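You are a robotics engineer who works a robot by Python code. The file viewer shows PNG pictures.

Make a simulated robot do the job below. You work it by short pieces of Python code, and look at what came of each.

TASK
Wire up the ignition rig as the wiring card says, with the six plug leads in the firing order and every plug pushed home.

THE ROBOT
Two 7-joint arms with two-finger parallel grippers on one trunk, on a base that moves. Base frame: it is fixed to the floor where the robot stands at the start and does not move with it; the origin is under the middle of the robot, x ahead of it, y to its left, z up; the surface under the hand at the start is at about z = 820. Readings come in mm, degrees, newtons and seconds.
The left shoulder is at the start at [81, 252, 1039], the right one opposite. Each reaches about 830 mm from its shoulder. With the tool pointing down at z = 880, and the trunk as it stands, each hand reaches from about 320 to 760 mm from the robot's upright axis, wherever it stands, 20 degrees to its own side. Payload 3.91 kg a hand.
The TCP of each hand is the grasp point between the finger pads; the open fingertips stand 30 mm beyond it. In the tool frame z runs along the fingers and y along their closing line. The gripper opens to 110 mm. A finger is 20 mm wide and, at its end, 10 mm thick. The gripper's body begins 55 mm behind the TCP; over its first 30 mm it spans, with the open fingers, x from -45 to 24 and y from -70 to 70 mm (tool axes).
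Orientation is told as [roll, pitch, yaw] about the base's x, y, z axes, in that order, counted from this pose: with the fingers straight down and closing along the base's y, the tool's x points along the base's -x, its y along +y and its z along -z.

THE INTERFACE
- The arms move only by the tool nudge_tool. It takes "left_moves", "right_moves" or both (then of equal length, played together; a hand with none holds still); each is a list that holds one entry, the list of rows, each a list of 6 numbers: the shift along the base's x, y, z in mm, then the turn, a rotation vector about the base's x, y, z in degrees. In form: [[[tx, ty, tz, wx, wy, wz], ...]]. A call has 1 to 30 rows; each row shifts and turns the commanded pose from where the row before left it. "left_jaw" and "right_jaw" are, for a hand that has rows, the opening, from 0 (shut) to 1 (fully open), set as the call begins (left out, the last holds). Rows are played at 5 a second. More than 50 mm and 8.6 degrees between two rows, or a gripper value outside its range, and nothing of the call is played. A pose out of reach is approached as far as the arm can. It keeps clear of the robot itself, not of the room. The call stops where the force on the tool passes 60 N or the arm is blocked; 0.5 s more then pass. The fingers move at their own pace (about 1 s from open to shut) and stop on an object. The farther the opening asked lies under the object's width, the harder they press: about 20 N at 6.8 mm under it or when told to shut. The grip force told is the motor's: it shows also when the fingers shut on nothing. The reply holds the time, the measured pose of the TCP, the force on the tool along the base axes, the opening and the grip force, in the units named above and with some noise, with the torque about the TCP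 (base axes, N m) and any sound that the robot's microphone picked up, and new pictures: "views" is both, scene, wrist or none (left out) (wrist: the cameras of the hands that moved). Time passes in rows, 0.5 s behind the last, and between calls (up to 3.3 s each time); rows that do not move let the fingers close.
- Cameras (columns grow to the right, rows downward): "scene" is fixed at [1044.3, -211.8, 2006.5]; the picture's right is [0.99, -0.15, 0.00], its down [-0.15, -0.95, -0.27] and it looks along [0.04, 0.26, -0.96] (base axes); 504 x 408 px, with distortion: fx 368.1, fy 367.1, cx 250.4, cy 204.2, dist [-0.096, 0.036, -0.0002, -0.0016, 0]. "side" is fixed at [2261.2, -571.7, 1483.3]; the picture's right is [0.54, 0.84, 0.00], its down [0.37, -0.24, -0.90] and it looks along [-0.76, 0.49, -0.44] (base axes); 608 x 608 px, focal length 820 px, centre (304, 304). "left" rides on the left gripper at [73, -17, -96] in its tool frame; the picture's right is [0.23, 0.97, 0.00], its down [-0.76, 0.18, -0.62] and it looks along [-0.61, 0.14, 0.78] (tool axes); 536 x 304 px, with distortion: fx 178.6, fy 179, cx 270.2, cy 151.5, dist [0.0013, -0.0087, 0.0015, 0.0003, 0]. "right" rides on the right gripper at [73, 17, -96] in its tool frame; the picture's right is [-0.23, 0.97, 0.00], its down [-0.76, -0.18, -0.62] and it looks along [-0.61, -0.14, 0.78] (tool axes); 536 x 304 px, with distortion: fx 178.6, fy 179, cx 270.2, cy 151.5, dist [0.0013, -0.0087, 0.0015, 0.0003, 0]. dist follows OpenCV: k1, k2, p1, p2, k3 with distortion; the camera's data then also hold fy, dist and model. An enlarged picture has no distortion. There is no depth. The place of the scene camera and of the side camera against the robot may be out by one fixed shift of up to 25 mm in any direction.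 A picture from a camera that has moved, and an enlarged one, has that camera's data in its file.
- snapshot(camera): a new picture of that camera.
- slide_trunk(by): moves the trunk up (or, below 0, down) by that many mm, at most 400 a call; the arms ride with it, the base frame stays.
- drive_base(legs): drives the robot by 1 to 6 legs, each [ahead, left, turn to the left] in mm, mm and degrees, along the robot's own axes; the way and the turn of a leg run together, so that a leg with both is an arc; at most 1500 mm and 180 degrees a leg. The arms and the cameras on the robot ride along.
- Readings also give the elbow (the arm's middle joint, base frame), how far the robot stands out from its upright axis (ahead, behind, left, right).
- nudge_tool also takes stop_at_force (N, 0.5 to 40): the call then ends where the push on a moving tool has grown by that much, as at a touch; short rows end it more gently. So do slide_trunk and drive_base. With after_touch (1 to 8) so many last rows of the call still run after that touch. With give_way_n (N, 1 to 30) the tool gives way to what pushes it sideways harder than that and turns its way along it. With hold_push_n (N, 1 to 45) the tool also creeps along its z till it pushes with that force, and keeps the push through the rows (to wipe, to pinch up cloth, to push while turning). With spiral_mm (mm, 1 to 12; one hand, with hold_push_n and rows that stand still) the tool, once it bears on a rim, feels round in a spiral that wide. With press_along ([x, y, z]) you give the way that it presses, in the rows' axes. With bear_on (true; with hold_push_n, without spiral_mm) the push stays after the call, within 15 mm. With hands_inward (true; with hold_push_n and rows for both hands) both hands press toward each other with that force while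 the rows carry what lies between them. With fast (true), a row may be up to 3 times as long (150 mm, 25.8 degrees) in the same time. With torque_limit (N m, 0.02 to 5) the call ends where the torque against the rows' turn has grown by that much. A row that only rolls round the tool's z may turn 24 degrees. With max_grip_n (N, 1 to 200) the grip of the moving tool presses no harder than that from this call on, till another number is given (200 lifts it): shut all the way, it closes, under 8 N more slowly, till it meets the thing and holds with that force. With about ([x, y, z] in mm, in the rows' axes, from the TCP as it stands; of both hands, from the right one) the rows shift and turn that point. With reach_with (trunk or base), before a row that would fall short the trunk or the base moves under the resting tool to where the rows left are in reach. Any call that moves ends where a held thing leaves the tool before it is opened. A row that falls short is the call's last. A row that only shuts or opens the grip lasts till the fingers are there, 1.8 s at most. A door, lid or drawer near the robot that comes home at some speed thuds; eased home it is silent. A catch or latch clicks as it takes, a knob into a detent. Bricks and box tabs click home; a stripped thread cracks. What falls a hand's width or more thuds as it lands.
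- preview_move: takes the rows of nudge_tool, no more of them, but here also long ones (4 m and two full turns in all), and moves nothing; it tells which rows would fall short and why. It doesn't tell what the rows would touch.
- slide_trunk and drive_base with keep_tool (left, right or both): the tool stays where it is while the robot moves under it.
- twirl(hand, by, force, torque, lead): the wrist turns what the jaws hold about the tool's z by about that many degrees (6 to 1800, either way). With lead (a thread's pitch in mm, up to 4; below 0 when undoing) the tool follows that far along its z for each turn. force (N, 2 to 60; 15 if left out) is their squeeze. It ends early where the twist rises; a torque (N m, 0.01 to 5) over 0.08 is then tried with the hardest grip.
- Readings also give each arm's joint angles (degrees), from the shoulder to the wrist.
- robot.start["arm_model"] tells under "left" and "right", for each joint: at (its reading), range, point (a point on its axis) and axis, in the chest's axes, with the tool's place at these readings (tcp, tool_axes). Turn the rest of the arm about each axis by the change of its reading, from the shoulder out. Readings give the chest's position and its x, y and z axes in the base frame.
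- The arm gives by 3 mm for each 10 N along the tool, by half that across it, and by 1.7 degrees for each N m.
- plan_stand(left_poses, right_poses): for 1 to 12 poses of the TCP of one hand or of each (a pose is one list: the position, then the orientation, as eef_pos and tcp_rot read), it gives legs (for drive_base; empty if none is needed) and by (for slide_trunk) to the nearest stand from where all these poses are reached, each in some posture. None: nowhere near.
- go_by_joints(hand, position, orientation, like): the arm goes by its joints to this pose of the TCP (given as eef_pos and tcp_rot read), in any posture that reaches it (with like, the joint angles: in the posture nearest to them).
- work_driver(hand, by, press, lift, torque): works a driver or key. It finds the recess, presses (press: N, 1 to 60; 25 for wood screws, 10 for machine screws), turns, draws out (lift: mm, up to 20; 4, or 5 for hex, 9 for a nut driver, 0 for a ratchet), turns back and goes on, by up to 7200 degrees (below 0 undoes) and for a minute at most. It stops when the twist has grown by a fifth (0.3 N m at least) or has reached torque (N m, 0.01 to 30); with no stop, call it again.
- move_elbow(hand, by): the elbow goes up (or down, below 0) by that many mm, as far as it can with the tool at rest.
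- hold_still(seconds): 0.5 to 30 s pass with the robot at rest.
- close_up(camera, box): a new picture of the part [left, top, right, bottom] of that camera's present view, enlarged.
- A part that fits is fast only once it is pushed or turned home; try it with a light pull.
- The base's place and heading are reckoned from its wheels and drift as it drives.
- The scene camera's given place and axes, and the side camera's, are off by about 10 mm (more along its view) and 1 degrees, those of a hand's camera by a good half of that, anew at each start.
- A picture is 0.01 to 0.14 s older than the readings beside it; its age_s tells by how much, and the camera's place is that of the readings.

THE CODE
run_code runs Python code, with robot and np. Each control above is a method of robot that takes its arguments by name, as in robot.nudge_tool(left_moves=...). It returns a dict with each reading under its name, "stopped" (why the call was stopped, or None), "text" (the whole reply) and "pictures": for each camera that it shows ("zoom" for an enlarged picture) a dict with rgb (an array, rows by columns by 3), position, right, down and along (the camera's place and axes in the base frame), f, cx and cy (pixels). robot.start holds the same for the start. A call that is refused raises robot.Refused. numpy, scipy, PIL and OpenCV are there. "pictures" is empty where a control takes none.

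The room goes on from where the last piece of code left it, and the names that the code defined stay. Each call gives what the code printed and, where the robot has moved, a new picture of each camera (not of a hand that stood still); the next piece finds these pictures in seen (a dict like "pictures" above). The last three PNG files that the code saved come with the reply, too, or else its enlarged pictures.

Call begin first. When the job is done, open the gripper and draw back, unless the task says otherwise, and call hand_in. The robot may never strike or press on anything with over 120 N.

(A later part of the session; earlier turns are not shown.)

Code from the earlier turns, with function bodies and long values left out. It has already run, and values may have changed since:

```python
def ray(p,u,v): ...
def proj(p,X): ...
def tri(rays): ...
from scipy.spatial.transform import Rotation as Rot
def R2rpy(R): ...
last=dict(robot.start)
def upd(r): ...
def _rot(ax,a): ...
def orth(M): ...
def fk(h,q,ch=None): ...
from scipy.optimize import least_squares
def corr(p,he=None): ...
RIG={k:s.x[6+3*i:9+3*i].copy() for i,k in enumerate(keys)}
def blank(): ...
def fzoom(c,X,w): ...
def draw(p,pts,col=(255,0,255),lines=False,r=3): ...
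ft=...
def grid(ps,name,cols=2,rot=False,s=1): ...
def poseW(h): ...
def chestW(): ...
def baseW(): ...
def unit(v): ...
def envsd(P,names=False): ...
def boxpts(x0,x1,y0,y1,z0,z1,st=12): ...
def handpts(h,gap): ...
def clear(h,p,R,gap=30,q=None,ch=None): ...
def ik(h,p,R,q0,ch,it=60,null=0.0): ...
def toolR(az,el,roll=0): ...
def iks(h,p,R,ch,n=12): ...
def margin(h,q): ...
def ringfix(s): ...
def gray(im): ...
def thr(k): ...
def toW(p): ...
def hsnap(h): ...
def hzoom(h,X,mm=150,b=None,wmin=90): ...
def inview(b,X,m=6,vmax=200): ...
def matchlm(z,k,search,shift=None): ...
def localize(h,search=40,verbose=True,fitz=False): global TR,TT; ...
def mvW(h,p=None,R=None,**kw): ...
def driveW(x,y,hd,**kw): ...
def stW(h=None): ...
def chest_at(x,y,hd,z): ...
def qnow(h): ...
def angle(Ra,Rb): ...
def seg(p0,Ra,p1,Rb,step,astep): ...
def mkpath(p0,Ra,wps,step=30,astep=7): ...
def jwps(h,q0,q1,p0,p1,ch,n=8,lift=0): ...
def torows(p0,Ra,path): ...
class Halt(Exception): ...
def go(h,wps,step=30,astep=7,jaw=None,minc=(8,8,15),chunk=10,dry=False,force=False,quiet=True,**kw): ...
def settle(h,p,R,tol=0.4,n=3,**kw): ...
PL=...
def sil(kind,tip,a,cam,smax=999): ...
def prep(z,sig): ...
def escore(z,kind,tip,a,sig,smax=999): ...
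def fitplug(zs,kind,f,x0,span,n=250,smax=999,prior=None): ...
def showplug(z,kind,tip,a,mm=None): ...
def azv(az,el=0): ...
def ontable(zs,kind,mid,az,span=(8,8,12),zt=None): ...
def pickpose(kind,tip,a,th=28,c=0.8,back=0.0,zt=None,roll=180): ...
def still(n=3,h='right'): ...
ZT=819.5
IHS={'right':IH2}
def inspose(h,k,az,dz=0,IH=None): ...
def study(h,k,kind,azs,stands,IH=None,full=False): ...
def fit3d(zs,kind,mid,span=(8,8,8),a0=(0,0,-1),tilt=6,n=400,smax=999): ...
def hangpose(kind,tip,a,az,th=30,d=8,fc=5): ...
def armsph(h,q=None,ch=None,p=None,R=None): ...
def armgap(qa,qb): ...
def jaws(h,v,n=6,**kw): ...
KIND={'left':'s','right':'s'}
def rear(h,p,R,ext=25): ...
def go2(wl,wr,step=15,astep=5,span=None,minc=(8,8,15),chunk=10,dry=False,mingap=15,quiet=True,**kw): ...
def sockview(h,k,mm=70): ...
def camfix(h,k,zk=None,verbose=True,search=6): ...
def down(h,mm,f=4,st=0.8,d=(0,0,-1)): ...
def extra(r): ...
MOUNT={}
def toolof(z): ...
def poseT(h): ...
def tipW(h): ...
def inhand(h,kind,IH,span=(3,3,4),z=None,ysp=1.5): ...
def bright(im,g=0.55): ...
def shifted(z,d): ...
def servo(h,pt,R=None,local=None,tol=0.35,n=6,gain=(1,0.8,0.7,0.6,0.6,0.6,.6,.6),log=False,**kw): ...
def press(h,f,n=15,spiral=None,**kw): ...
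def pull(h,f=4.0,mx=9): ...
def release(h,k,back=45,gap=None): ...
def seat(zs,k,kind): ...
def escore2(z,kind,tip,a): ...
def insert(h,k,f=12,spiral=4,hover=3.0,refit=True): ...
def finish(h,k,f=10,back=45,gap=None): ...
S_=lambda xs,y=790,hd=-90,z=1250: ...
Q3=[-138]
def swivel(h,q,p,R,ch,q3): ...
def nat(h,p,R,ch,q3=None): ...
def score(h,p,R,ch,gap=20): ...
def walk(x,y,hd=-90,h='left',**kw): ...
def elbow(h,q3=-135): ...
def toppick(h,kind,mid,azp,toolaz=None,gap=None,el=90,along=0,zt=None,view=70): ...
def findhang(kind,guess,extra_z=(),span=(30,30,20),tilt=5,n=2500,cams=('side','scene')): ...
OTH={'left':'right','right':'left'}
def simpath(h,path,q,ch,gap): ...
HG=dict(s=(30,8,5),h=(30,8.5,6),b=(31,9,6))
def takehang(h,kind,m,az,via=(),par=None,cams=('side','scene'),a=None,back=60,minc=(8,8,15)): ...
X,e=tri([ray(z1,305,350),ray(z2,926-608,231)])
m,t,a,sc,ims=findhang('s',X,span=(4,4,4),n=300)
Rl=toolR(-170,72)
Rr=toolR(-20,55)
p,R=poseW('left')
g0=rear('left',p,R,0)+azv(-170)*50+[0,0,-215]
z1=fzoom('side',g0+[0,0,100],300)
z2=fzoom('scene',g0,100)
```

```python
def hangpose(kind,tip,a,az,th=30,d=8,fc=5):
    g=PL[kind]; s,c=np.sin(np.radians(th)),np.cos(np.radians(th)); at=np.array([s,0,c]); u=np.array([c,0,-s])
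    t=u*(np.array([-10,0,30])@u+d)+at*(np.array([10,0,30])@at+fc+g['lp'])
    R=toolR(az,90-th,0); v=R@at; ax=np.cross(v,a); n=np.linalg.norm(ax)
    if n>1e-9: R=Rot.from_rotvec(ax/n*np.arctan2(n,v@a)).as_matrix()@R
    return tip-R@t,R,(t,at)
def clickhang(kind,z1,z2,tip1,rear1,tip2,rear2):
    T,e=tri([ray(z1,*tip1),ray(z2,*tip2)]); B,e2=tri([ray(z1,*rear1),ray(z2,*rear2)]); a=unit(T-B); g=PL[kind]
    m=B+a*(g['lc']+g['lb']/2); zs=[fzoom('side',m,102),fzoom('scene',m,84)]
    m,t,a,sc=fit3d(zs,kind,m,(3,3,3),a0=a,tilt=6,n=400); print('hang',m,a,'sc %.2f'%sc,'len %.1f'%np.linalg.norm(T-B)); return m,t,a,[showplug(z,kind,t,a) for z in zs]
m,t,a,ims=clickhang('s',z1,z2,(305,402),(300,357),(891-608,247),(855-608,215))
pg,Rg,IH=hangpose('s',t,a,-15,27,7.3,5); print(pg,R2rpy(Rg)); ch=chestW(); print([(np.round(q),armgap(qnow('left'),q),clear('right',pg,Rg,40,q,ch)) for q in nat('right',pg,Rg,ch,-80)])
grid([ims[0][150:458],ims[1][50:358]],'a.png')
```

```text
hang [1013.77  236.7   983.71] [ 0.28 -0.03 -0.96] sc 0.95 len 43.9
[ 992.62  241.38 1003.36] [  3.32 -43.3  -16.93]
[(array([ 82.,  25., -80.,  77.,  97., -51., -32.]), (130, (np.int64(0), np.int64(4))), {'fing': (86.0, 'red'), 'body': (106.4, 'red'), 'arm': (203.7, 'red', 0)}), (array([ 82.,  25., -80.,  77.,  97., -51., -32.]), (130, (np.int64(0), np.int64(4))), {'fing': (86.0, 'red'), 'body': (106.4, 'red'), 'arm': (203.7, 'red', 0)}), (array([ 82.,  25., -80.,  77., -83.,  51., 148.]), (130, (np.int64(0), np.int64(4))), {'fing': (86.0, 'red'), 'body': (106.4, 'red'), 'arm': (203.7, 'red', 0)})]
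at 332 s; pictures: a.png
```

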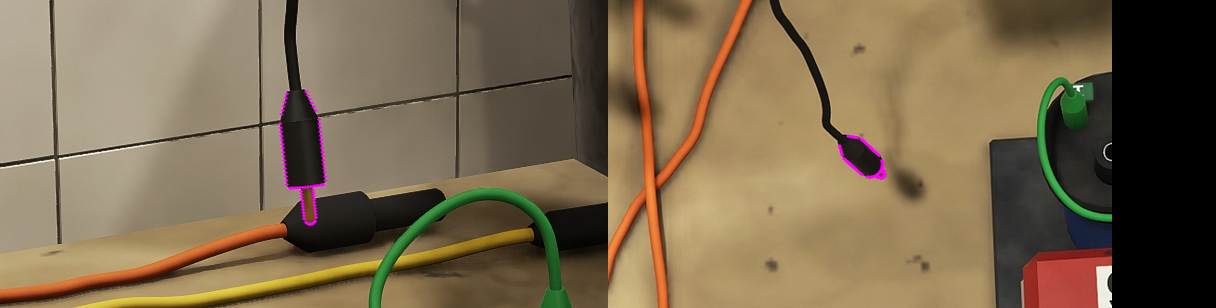

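```python
loc=[[10,-55,30],[-10,-55,30],[10,55,30],[-10,55,30]]
def res(x):
    out=[]
    for (z,P,uv),l in zip(ft,loc):
        c=corr(z); R=orth(np.stack([c['right'],c['down'],c['along']],1))@MOUNT['right'][1].T; p=c['position']-R@x
        out.append(proj(c,p+R@np.array(l,float))-uv)
    return np.concatenate(out)
s=least_squares(res,MOUNT['right'][0]); print(MOUNT['right'][0],s.x,s.fun)
MOUNT['right']=(np.array([s.x[0],16.2,s.x[2]]),MOUNT['right'][1])
takehang('right','s',m,-15,par=(23,7.3,5),a=a); stW()
```

```text
[  77.01   14.92 -107.29] [  76.28   15.85 -105.67] [-2.33 -4.55  3.05  1.33 -0.29 -1.28 -0.17  4.64]
hang [1014.01  236.33  983.92] [ 0.27 -0.01 -0.96] sc 0.70
  offset in fingers [ 0.54 -2.16  1.81] sc 0.65
  offset in fingers [0.39 0.77 0.97] sc 0.65
gap 11.8 in hand (array([ 7.02,  0.01, 50.87]), array([0.38, 0.01, 0.92])) sc 0.61
left p [1075.7  251.5 1233.2] rpy [   0.2  -18.2 -170. ] F [0.3 0.2 0.7] gap 12.1 gf 19.6 q [105  18 -67  70  94 -98 -25] {'fing': (241.6, 'Pc1'), 'body': (217.9, 'card'), 'arm': (162.0, 'card', 7)}
right p [ 995.4  238.2 1004.8] rpy [  4.3 -38.2 -17.2] F [ 0.  -0.8 -0.2] gap 11.8 gf 19.7 q [ 70  16 -55  74  77 -72 -32] {'fing': (85.1, 'red'), 'body': (103.9, 'red'), 'arm': (199.5, 'red', 0)}
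base [1011.8  801.8  -90.3] chest z 1252.2 t 339.9
at 340 s; pictures: scene, right, side, a.png
```

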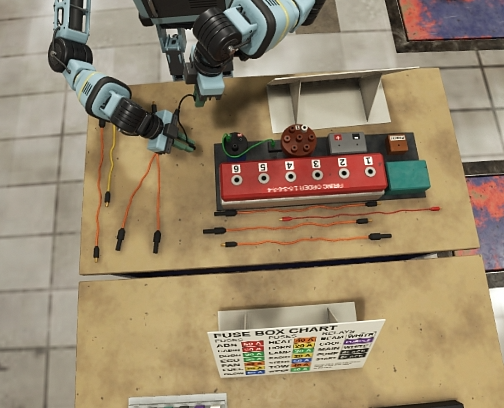

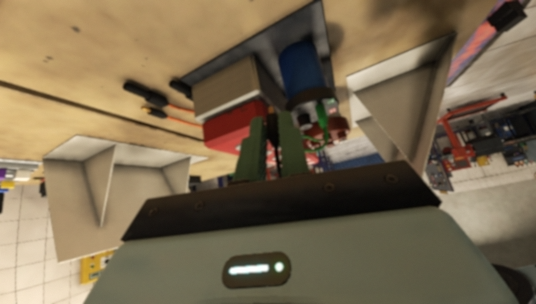

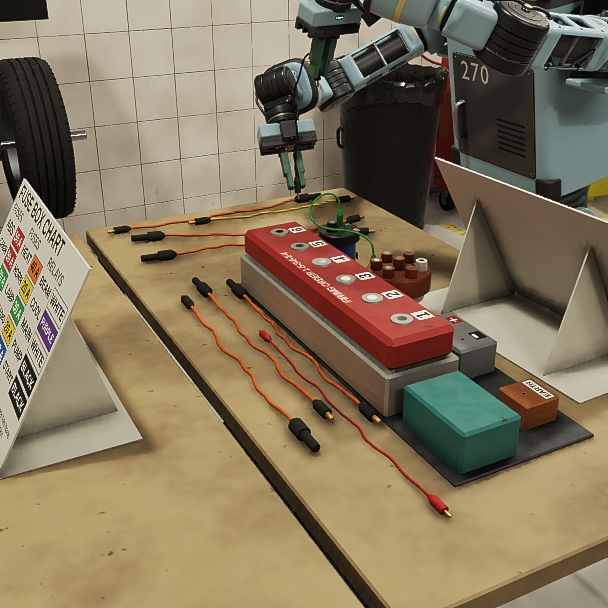

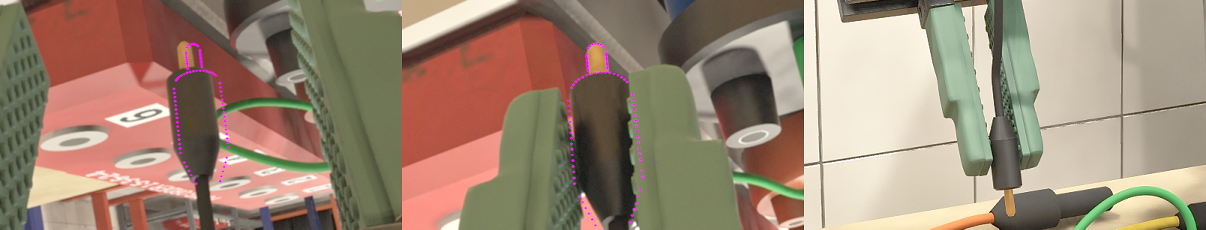

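```python
def upright(h,az,X):
    return inspose(h,np.array(X,float),az,0)
def walkcheck(x,y,hd=-90):
    bx,by,bh=baseW(); cp,cR=chestW(); w=(999,)
    for t in np.linspace(0,1,15):
        Rz=_rot([0,0,1],np.radians((hd-bh)*t)); b=np.array([bx+(x-bx)*t,by+(y-by)*t,0]); ch=(b+Rz@(cp-[bx,by,0]),Rz@cR)
        for h in('left','right'):
            p,R,_,_=fk(h,qnow(h),ch)
            for k,v in clear(h,p,R,last[h+'_finger_gap'],qnow(h),ch).items(): w=min(w,(v[0],v[1],h,k))
    return w
def walk(x,y,hd=-90,h='left',minc=45,**kw):
    w=walkcheck(x,y,hd)
    if w[0]<minc: print(w); raise Halt('walk too near')
    t0=last['clock']; driveW(x,y,hd,**kw); print('walk %.1fs'%(last['clock']-t0),w,end=' ')
    ok=localize(h,verbose=False) or localize(OTH[h],verbose=False); print('located' if ok else 'NOT LOCATED',np.round(baseW(),1))
    if not ok: raise Halt('not located')
go2([upright('left',-175,[1090,240,1140])],[upright('right',-8,[970,240,1130])],span=250)
elbow('left',-125); elbow('right',-125); stW()
walk(1520,785); stW()
blank()
```

```text
left p [1103.4  241.2 1188.8] rpy [  -0.2  -29.9 -174.9] F [ 0.7 -0.5  0.4] gap 12.1 gf 19.7 q [ 130   24 -124   74  146  -60  -54] {'fing': (195.9, 'Pc1'), 'body': (152.2, 'card'), 'arm': (220.6, 'card', 2)}
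right p [ 957.3  240.  1178. ] rpy [ -0.2 -22.2  -7.8] F [-0.2 -1.1  0. ] gap 11.8 gf 20.1 q [ 128   15 -122   70  139  -63  -44] {'fing': (233.1, 'Pc1'), 'body': (253.3, 'Pc1'), 'arm': (350.1, 'Pc1', 0)}
base [1011.8  801.8  -90.3] chest z 1252.3 t 347.8
walk 5.1s (136.6, 'card', 'right', 'fing') located [1524.3  777.1  -90.7]
left p [1610.5  221.8 1190.5] rpy [  -0.3  -29.9 -175.4] F [-0.8  0.7 -0.4] gap 12.1 gf 19.9 q [ 130   24 -124   74  146  -60  -54] {'fing': (157.4, 'card'), 'body': (162.0, 'card'), 'arm': (223.9, 'card', 0)}
right p [1465.4  224.2 1179.3] rpy [ -0.3 -22.3  -8.1] F [0.  0.  0.5] gap 11.8 gf 20.0 q [ 128   15 -122   70  139  -63  -43] {'fing': (147.4, 'card'), 'body': (151.0, 'card'), 'arm': (214.2, 'card', 0)}
base [1524.3  777.1  -90.7] chest z 1253.2 t 352.9
at 353 s; pictures: scene, right, left, side, z.png
```

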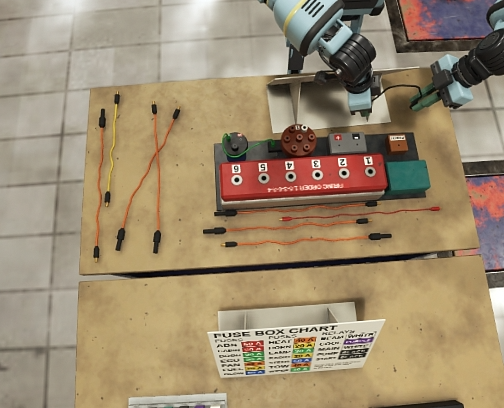

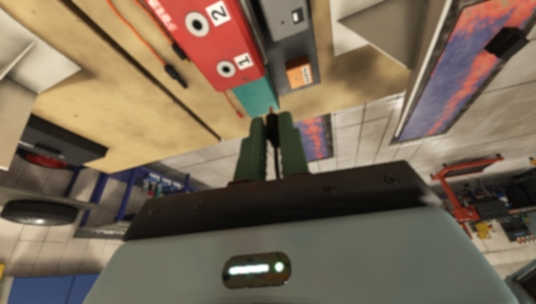

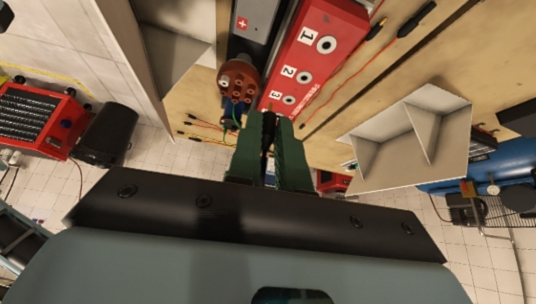

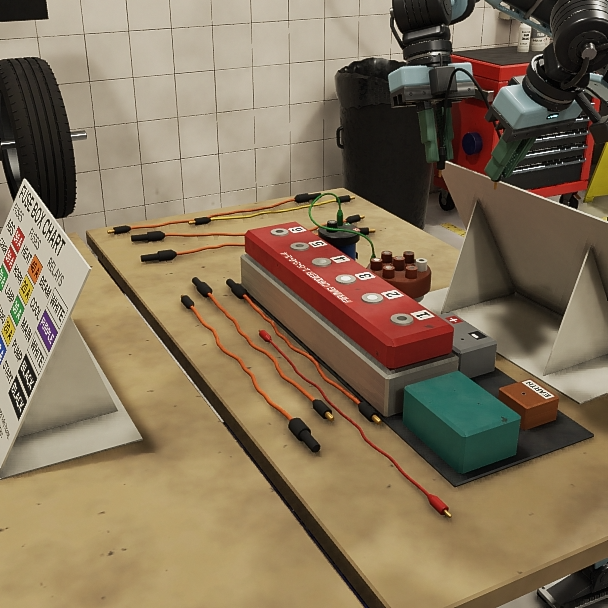

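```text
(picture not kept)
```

```python
go2([inspose('left','earth',-170,150)],[inspose('right','sm',-3,140)],span=220)
elbow('right',-140); elbow('left',-125); stW()
go2([inspose('left','earth',-170,30)],[inspose('right','sm',-3,-12)],span=220,dry=True)
for az in (-10,-3,5):
    p,R=inspose('right','sm',az,-12); print(az,score('right',p,R,chestW()),clear('right',p,R,20))
blank()
```

```text
left p [1694.3  245.3 1063.2] rpy [  -0.   -30.1 -170.1] F [ 0.7  0.1 -0.5] gap 12.1 gf 19.9 q [ 119   40 -124   88  131  -48  -50] {'fing': (121.4, 'card'), 'body': (72.3, 'card'), 'arm': (123.6, 'card', 0)}
right p [1519.   246.  1071.7] rpy [ -0.5 -22.1  -3. ] F [-0.5  0.9 -0.2] gap 11.8 gf 19.9 q [ 126    5 -136   74  152  -46  -52] {'fing': (107.0, 'red'), 'body': (67.6, 'card'), 'arm': (122.3, 'card', 0)}
base [1524.5  777.   -90.7] chest z 1253.5 t 358.2
plan2 11 ik True {'left': [106, 36, -125, 83, 129, -38, -56], 'right': [109, 1, -140, 67, 148, -35, -57]} lim 7 {'fing': (6.2, 'supply', 'right', 10), 'body': (16.7, 'red', 'right', 10), 'arm': (31.6, 'card', 2, 'right', 10)} gap (117, 0, 0, 3) span 147 every row is in reach
-10 (27, array([ 109.,    3., -138.,   71.,  139.,  -32.,  -43.]), (26.9, 'card', 2)) {'fing': (6.1, 'supply'), 'body': (22.0, 'red'), 'arm': (60.2, 'card', 1)}
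-3 (31, array([ 108.,    2., -138.,   67.,  144.,  -36.,  -55.]), (30.8, 'card', 2)) {'fing': (6.1, 'supply'), 'body': (16.7, 'red'), 'arm': (70.4, 'card', 1)}
5 (36, array([ 107.,    1., -138.,   63.,  149.,  -40.,  -67.]), (35.7, 'card', 2)) {'fing': (6.1, 'supply'), 'body': (13.6, 'red'), 'arm': (72.2, 'red', 0)}
at 358 s; pictures: scene, right, left, side, z.png
```

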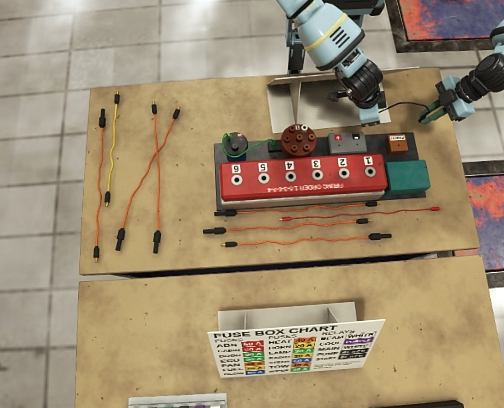

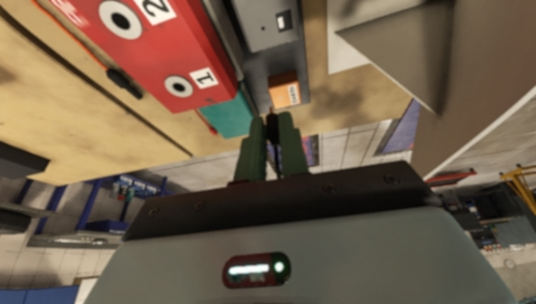

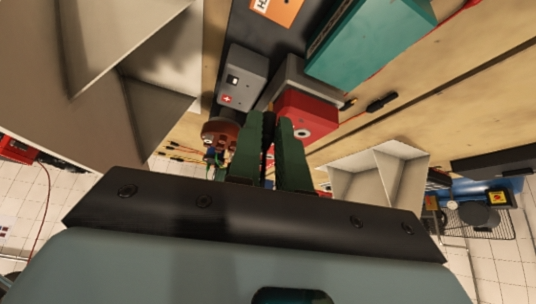

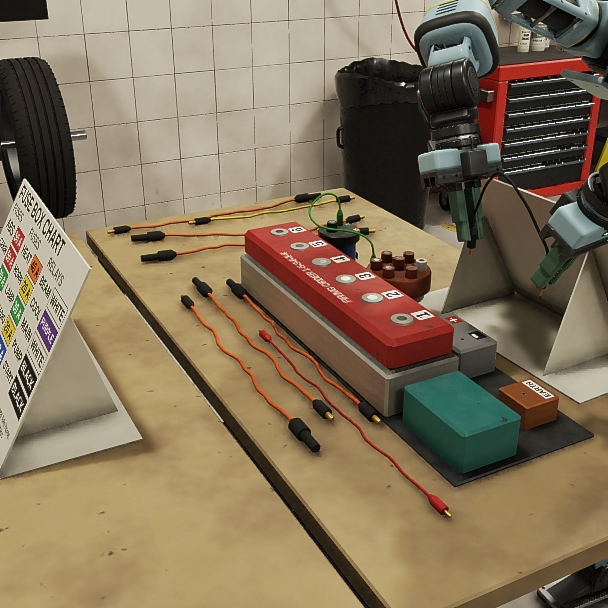

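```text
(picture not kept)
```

```python
go2([inspose('left','earth',-170,35)],[inspose('right','sm',-3,10)],span=220,chunk=4,minc=(4,10,20)); stW()
snapd,t=insert('right','sm'); stW('right')
```

```text
left p [1689.7  242.5  950.5] rpy [  -0.4  -29.9 -170. ] F [ 0.  -0.3  0.1] gap 12.1 gf 20.0 q [ 104   37 -122   82  126  -40  -55] {'fing': (52.4, 'earth'), 'body': (70.2, 'teal'), 'arm': (102.6, 'card', 0)}
right p [1519.9  249.5  943.2] rpy [ -0.5 -22.4  -2.9] F [0.4 0.  0.1] gap 11.8 gf 20.0 q [ 105    8 -124   70  125  -43  -43] {'fing': (28.5, 'supply'), 'body': (37.7, 'red'), 'arm': (37.4, 'card', 2)}
base [1524.5  777.1  -90.7] chest z 1253.2 t 362.4
in hand [ 7.05  0.32 51.09] [0.39 0.02 0.92] change [0.03 0.3  0.22] sc 0.75
camfix right ['sm', 'Lm', 'sp', 'Lp', 'L1', 'L2', 'w2'] [-2.4  -3.29  1.13 -0.08  0.02  0.  ] res 0.06
aim err [ 0.38 -0.54  0.4 ]
the right tool went since the first touch: [-1.0, 2.1, -13.7] | heard: snap | stopped in row 15 (right hand): it sank and bears again, or is held from two sides; the commanded pose is now the measured one [0.3, 1.0, -0.4] tip [  1.19  -0.57 -15.47]
right p [1519.6  245.7  917.5] rpy [ -1.3 -24.   -3.4] F [ 0.3  1.  -0.4] gap 11.8 gf 20.1 q [ 100    9 -122   68  120  -41  -43] {'fing': (2.7, 'supply'), 'body': (13.5, 'red'), 'arm': (16.3, 'card', 3)}
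base [1524.6  777.1  -90.7] chest z 1252.9 t 374.7
at 375 s; pictures: scene, right, left, side, a.png
```

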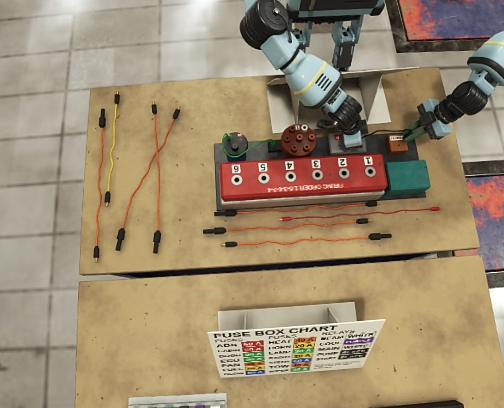

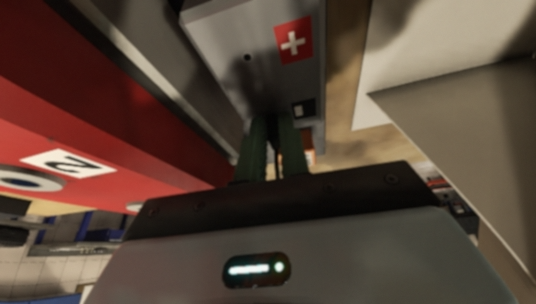

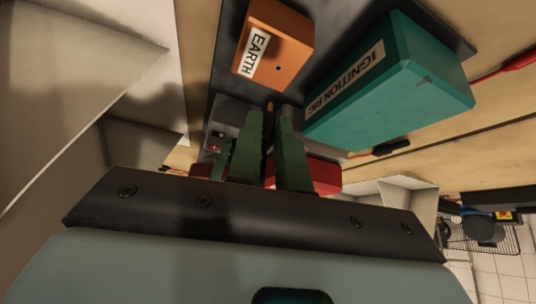

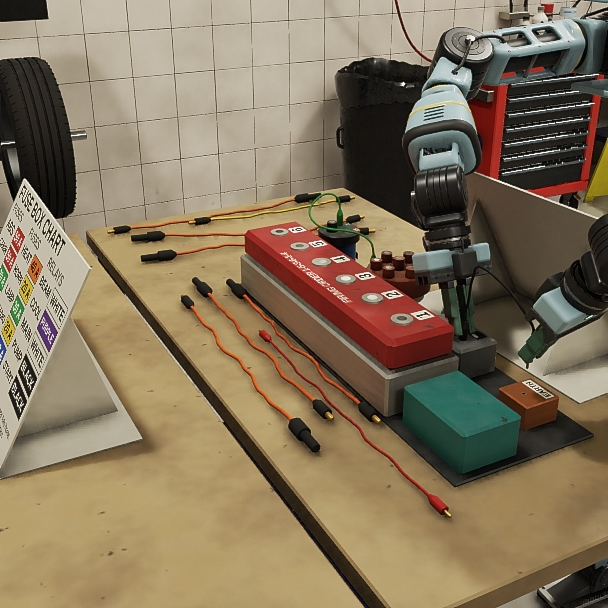

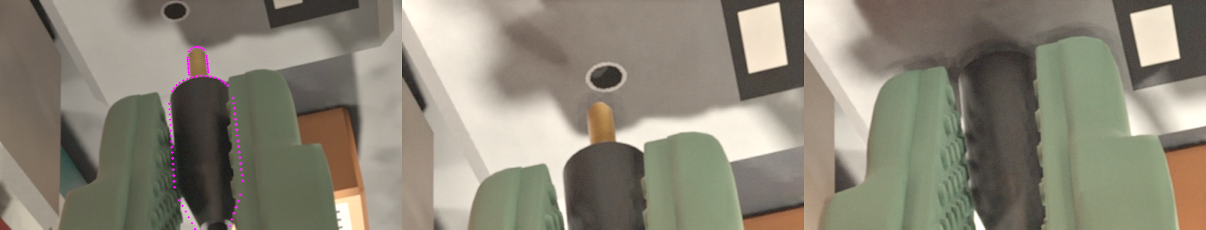

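```python
elbow('right',-138); stW('right')
def finish(h,k,f=9,back=45,gap=None,q3=None):
    z0=poseT(h)[0][2]
    if not pull(h,3.0): raise Halt('did not hold')
    if q3: elbow(h,q3)
    r=press(h,f,n=6); print('pressed',extra(r),r[h+'_force'],'%.1f'%(poseT(h)[0][2]-z0))
    upd(robot.nudge_tool(**{h+'_moves':[[[0,0,1.2,0,0,0]]*2]}))
    release(h,k,back,gap)
    Xs,_=camfix(h,k,verbose=False); kind=KIND[h]
    d,sc,ims=seat([shifted(hzoom(h,Xs+[0,0,15],90),RIG[k]-Xs)],k,kind); print(k,'stands proud by',d,'sc %.2f'%sc)
    return bright(ims[0])
im1=finish('right','sm',q3=-138)
p,R=poseW('right'); go('right',[(p+[-30,0,70],None),([1380,260,1200],None)],step=25)
go('left',[inspose('left','earth',-170,9)],step=12)
snapd,t=insert('left','earth'); stW('left')
```

```text
right p [1519.6  245.8  917.5] rpy [ -1.3 -23.9  -3.4] F [-0.8  0.4 -1.5] gap 11.8 gf 20.2 q [ 106    4 -136   68  142  -34  -53] {'fing': (2.7, 'supply'), 'body': (13.6, 'red'), 'arm': (24.3, 'card', 2)}
base [1524.5  777.   -90.7] chest z 1253.7 t 375.8
pull True [(-1.1, -0.0), (-4.3, 0.5)]
pressed  [-1.5, 2.3, 7.0] 1.1
sm stands proud by -0.5 sc 0.60
in hand [11.05  0.58 49.9 ] [ 0.49 -0.    0.87] change [-0.05  0.16  0.55] sc 0.59
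camfix left ['earth', 'Le', 'Lm', 'Lp'] [ 0.79 -0.11 -0.76 -0.05 -0.01 -0.02] res 0.04
aim err [0.2  0.24 0.55]
the left tool went since the first touch: [-1.5, 0.3, -11.9] | heard: snap | stopped in row 15 (left hand): it sank and bears again, or is held from two sides; the commanded pose is now the measured one [0.1, 1.1, 1.1] tip [ -2.41  -1.86 -13.42]
left p [1693.1  241.3  899. ] rpy [   0.2  -31.3 -170.2] F [0.1 1.1 1.1] gap 12.1 gf 19.7 q [  97   36 -118   78  124  -38  -58] {'fing': (1.1, 'earth'), 'body': (18.9, 'earth'), 'arm': (93.9, 'card', 2)}
base [1524.5  777.   -90.7] chest z 1252.8 t 396.0
at 396 s; pictures: scene, right, left, side, a.png
```

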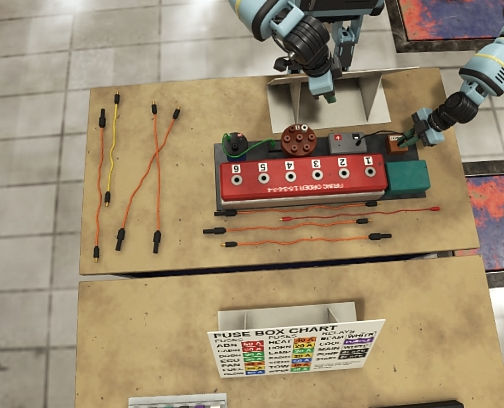

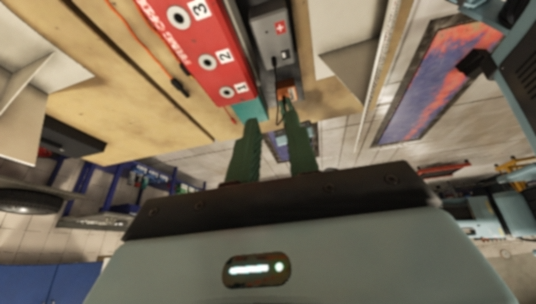

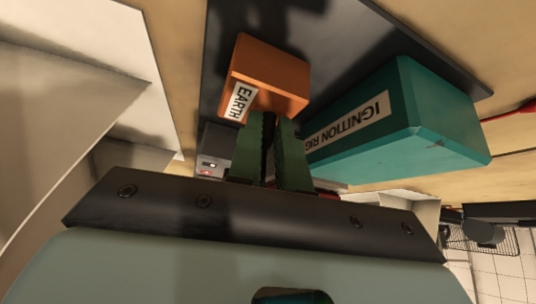

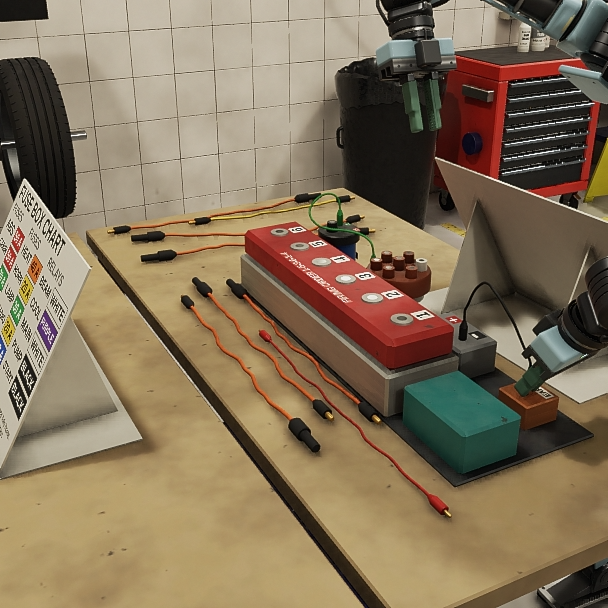

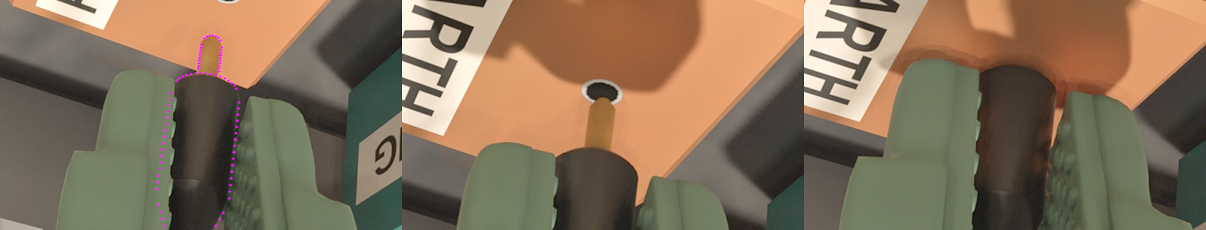

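```python
im2=finish('left','earth')
p,R=poseW('left'); go('left',[(p+[30,5,70],None),([1760,260,1230],toolR(-120,60))],step=25)
zs=fzoom('scene',[1780,25,826],84); xr,sc,tip,a=ontable([zs],'s',[1780,25],0); print(xr,sc)
grid([im1,im2,fzoom('side',[1600,240,920],200)['rgb'][150:456,36:572]],'a.png',cols=3,s=0.75)
def topR(x,az,el,zt=ZT):
    R=toolR(az,el); low=max(-(R@np.array([s,0,30]))[2] for s in(-10,10)); p=np.array([x[0],x[1],0])-R@np.array([0,0,30.]); p[2]=zt+1.2+low; return p,R
Q3[0]=-100
for s in [(2150,450,-110,1200),(2150,500,-135,1200),(2150,400,-135,1250),(2150,350,-160,1250),(2100,700,-110,1150),(1980,800,-45,1150),(1650,800,-135,1150)]:
    ch=chest_at(*s); print(s,[(hh,az,score(hh,*topR(xr,az,el),ch,30)[0]) for hh in('left','right') for az,el in((0,90),(180,80))])
```

```text
pull True [(-1.4, 0.4), (-3.4, 0.4)]
pressed  [1.4, 3.7, 8.2] 0.5
earth stands proud by 0.0 sc 0.66
[1777.72   23.66   -2.04] 0.8070589593473627
(2150, 450, -110, 1200) [('left', 0, -99), ('left', 180, -99), ('right', 0, 21), ('right', 180, 29)]
(2150, 500, -135, 1200) [('left', 0, -99), ('left', 180, 82), ('right', 0, -99), ('right', 180, -99)]
(2150, 400, -135, 1250) [('left', 0, -99), ('left', 180, 82), ('right', 0, 60), ('right', 180, 65)]
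(2150, 350, -160, 1250) [('left', 0, 73), ('left', 180, 82), ('right', 0, -99), ('right', 180, -99)]
(2100, 700, -110, 1150) [('left', 0, -99), ('left', 180, -99), ('right', 0, -99), ('right', 180, -99)]
(1980, 800, -45, 1150) [('left', 0, -99), ('left', 180, -99), ('right', 0, -8), ('right', 180, -1)]
(1650, 800, -135, 1150) [('left', 0, 73), ('left', 180, 82), ('right', 0, -99), ('right', 180, -99)]
at 406 s; pictures: scene, left, side, a.png
```

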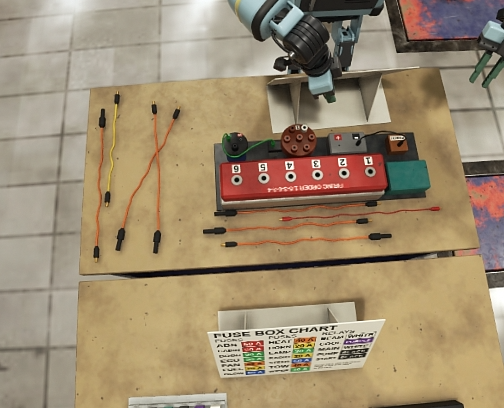

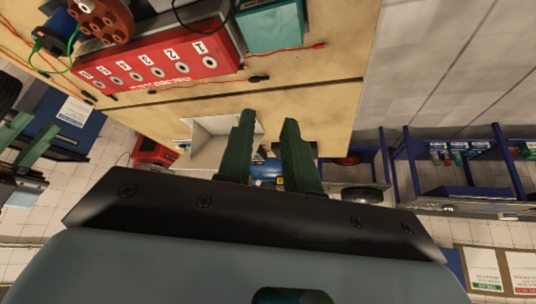

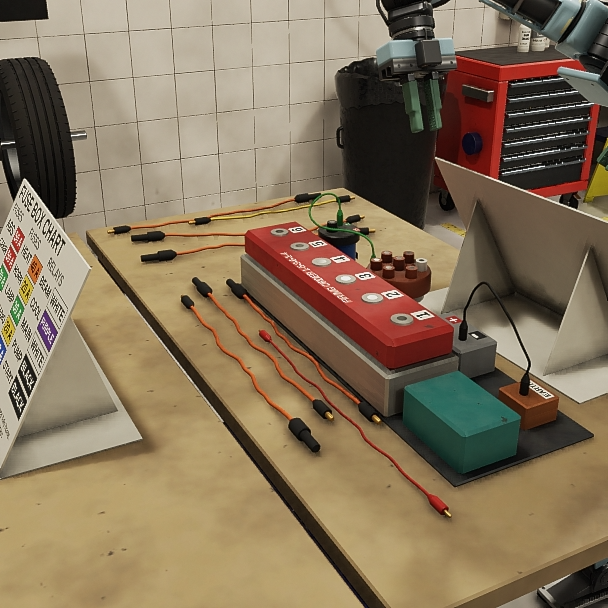

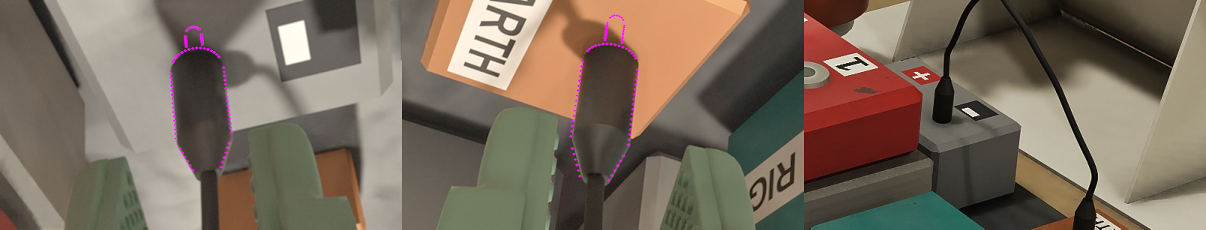

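```python
for s in [(1640,815,-135,1170),(1660,810,-135,1150),(1660,820,-145,1170)]:
    ch=chest_at(*s); print(s,[score('left',*topR(xr,180,el),ch,30) for el in(80,70)])
go('right',[([1350,330,1300],toolR(-70,55))]); go('left',[([1800,290,1290],toolR(-80,60))])
walk(1655,820,-90,h='left')
print(walkcheck(1655,820,-140)); t0=last['clock']; driveW(1655,820,-140); print(last['clock']-t0); stW(); blank()
```

```text
(1640, 815, -135, 1170) [(82, array([ 103.,   75., -100.,   59.,  108.,  -67.,  -66.]), (82.3, 'teal', 0)), (93, array([ 100.,   77., -100.,   56.,  122.,  -63.,  -76.]), (93.0, 'teal', 0))]
(1660, 810, -135, 1150) [(82, array([ 108.,   77., -100.,   64.,  105.,  -69.,  -61.]), (82.3, 'teal', 0)), (93, array([ 106.,   80., -100.,   63.,  117.,  -64.,  -70.]), (93.0, 'teal', 0))]
(1660, 820, -145, 1170) [(82, array([  99.,   89., -100.,   64.,  111.,  -64.,  -66.]), (82.3, 'teal', 0)), (93, array([  97.,   91., -101.,   62.,  126.,  -60.,  -78.]), (93.0, 'teal', 0))]
walk 2.2s (180.6, 'card', 'right', 'fing') localize: too few []
located [1653.3  821.6  -90.9]
(181.2, 'card', 'right', 'fing')
2.7000000000000455
left p [1469.1  291.9 1286.9] rpy [   0.3  -30.1 -129. ] F [0.4 0.9 0.3] gap 21.9 gf 0.0 q [ 150   49 -118  107   96  -79   64] {'fing': (184.4, 'card'), 'body': (196.0, 'card'), 'arm': (231.7, 'card', 10)}
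right p [1203.2  658.7 1300.8] rpy [   0.1  -35.  -118.8] F [ 0.   0.  -0.4] gap 21.9 gf 0.1 q [ 151   45 -114  115  102  -64   47] {'fing': (319.0, 'sup1348'), 'body': (334.7, 'sup1348'), 'arm': (423.7, 'sup1348', 0)}
base [1652.8  819.9 -139.8] chest z 1252.0 t 415.6
at 416 s; pictures: scene, right, left, side, z.png
```

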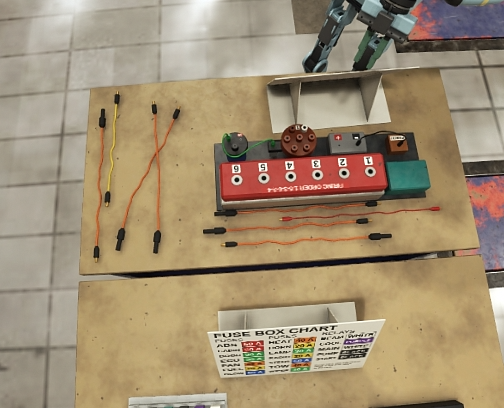

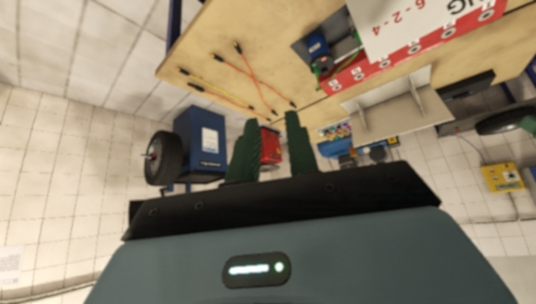

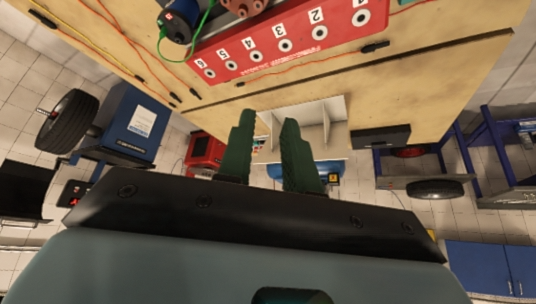

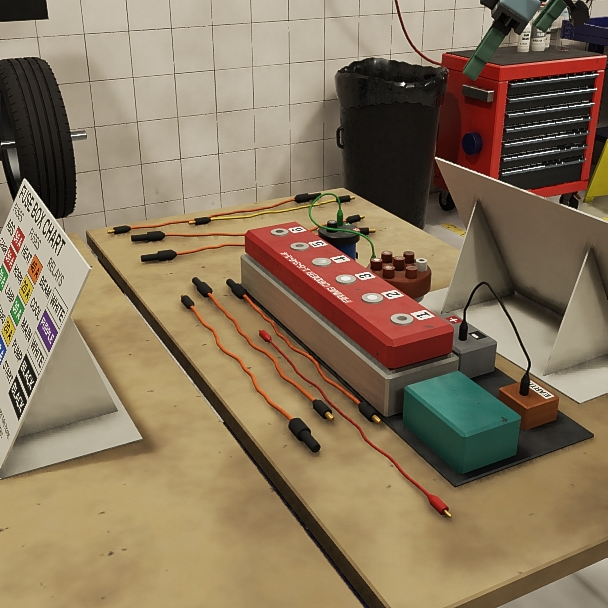

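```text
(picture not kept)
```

```python
localize('left'); print(np.round(baseW(),1))
go('left',[([1790,200,1230],toolR(-165,65))])
r=upd(robot.slide_trunk(by=-80)); print(r['stopped']); stW('left')
go('left',[([1800,80,1020],toolR(180,75))])
toppick('left','s',xr[:2],xr[2],toolaz=180,el=78); stW('left')
```

```text
loc left n 11 / 11 shift [ 9.23 -6.28] rot 0.98 res 0.32
loc left n 11 / 11 shift [ 0.1  -0.04] rot -0.00 res 0.33
[1654.8  819.9 -140.8]
None
left p [1789.8  199.4 1153.3] rpy [   0.3  -25.2 -165.1] F [-0.6  0.3  1.1] gap 21.9 gf 0.1 q [ 97 118 -54 111 117 -85 -26] {'fing': (183.9, 'card'), 'body': (186.4, 'card'), 'arm': (189.5, 'card', 10)}
base [1654.7  819.9 -140.8] chest z 1177.9 t 421.3
plug [1777.21   23.07   -1.16] sc 0.75
gap 11.6
left p [1785.1   22.8  852.2] rpy [  0.  -12.  178.6] F [ 1.  -1.  -0.4] gap 11.6 gf 19.4 q [ 76  81 -70  59 107 -67 -69] {'fing': (1.3, 'table'), 'body': (22.4, 'table'), 'arm': (85.6, 'teal', 0)}
base [1654.7  819.9 -140.8] chest z 1178.5 t 431.3
at 431 s; pictures: scene, right, left, side, a.png
```

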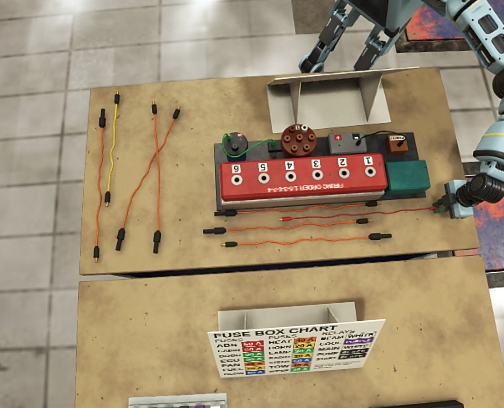

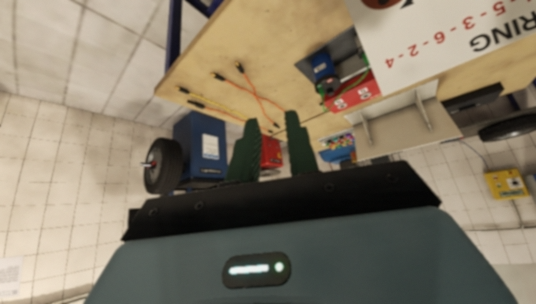

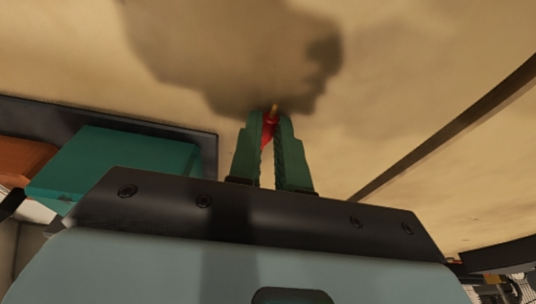

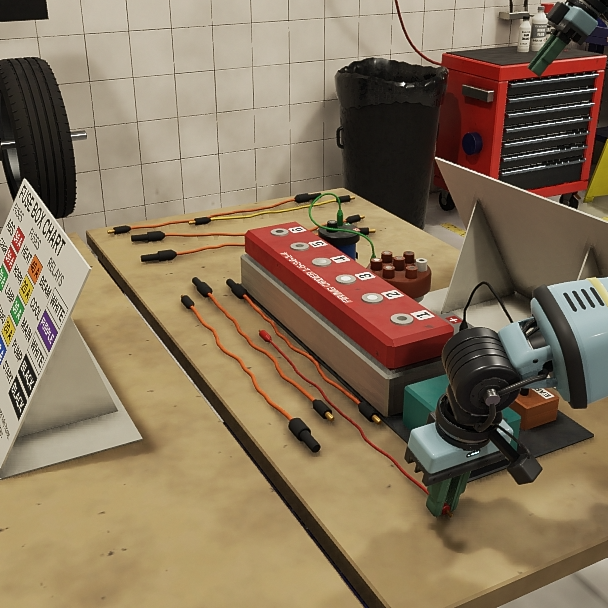

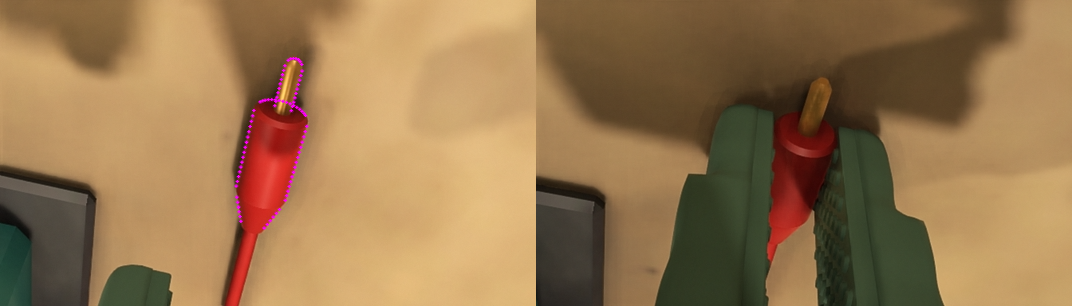

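```python
go('left',[([1770,22,950],toolR(180,75)),([1740,25,1100],toolR(-160,65)),([1720,30,1230],toolR(-140,50))],step=18,minc=(0,5,15))
r=upd(robot.slide_trunk(by=72))
go('left',[([1720,40,1400],toolR(-130,35)),([1740,130,1560],toolR(-135,15))],step=18,quiet=False); upd(robot.hold_still(seconds=2)); stW()
grid([fzoom('side',[1720,100,1100],400)],'a.png')
```

```text
plan left 17 ik True [ 110   66  -15   86   61 -100    3] lim 15 q6 94 {'fing': (355.1, 'fuse', 0), 'body': (335.3, 'card', 0), 'arm': (187.4, 'card', 9, 0)} every row is in reach
left p [1740.4  131.6 1560.9] rpy [   1.1  -75.4 -136. ] F [ 0. -1.  0.] gap 11.6 gf 20.2 q [ 110   65  -14   86   61 -100    2] {'fing': (522.5, 'card'), 'body': (430.9, 'card'), 'arm': (196.7, 'card', 9)}
right p [1202.4  666.9 1292.4] rpy [   0.2  -35.  -119.8] F [-0.9  0.9 -1.1] gap 21.9 gf 0.1 q [  99   40  -50  116   78 -104   47] {'fing': (321.8, 'sup1348'), 'body': (337.3, 'sup1348'), 'arm': (426.1, 'sup1348', 0)}
base [1654.7  819.9 -140.8] chest z 1252.6 t 446.4
at 447 s; pictures: scene, right, left, side, a.png
```

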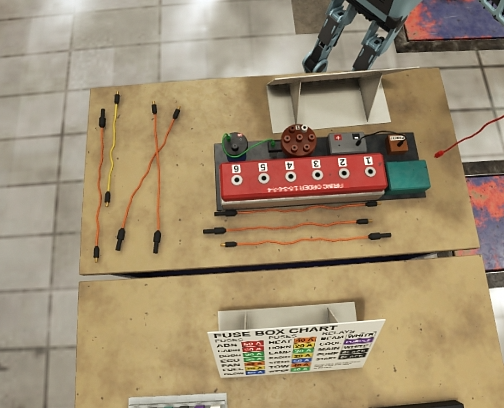

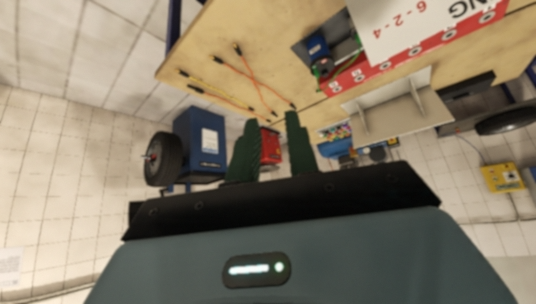

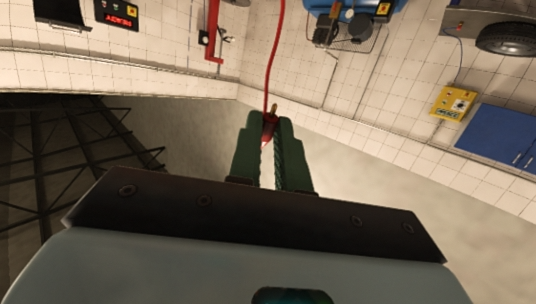

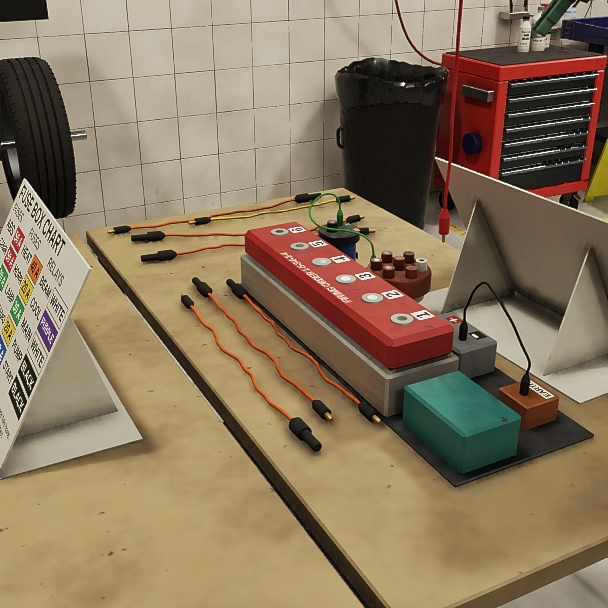

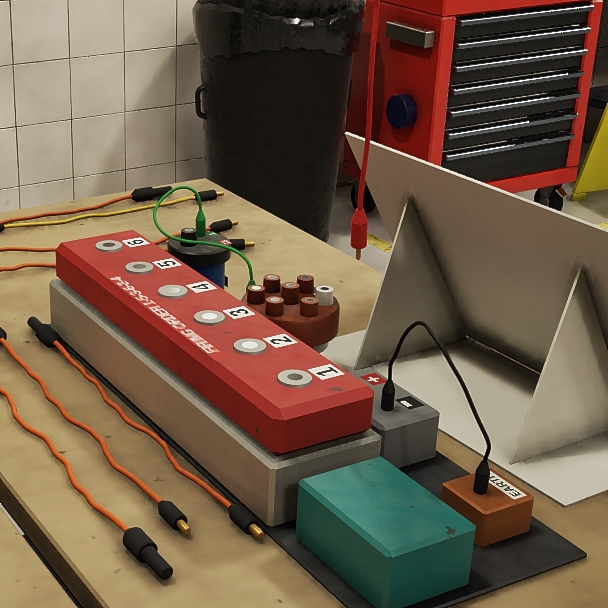

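```python
go('left',[([1500,200,1570],toolR(-165,15))],step=25)
print(walkcheck(1655,820,-90)); driveW(1655,820,-90)
go('left',[([1720,230,1570],toolR(-150,15))],step=25)
go('right',[([1480,300,1260],toolR(-70,65))])
walk(1010,800,h='right')
go('right',[([800,330,1150],toolR(-30,60))])
go('left',[([1010,250,1560],toolR(-160,20)),([1010,255,1440],toolR(-160,25))],step=20); upd(robot.hold_still(seconds=5)); stW()
def lookhang(h,drop,front=45):
    global z1,z2
    p,R=poseW(h); g0=rear(h,p,R,0); f=R[:,2]*[1,1,0]; g0=g0+unit(f)*front+[0,0,-drop]
    z1=fzoom('side',g0,130); z2=fzoom('scene',g0,84); grid([z1['rgb'][100:508],z2],'a.png'); print(g0); return g0
g0=lookhang('left',440)
```

```text
(171.5, 'card', 'left', 'arm')
walk 6.5s (160.3, 'card', 'right', 'fing') located [1008.2  790.3  -88.9]
left p [1008.8  255.4 1442.1] rpy [   0.1  -64.9 -159.9] F [-1.   0.2 -0.5] gap 11.6 gf 19.9 q [ 98   5 -26  74  77 -86 -11] {'fing': (444.7, 'card'), 'body': (337.6, 'card'), 'arm': (140.9, 'card', 7)}
right p [ 798.1  329.1 1150.7] rpy [  0.  -30.2 -30.2] F [ 0.3  1.  -0.8] gap 21.9 gf 0.0 q [ 79  55 -52 113  89 -84  -5] {'fing': (300.2, 'table'), 'body': (318.2, 'table'), 'arm': (336.6, 'table', 7)}
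base [1008.1  790.3  -88.9] chest z 1254.1 t 485.7
[ 930.71  224.84 1006.63]
at 486 s; pictures: scene, right, left, side, a.png
```

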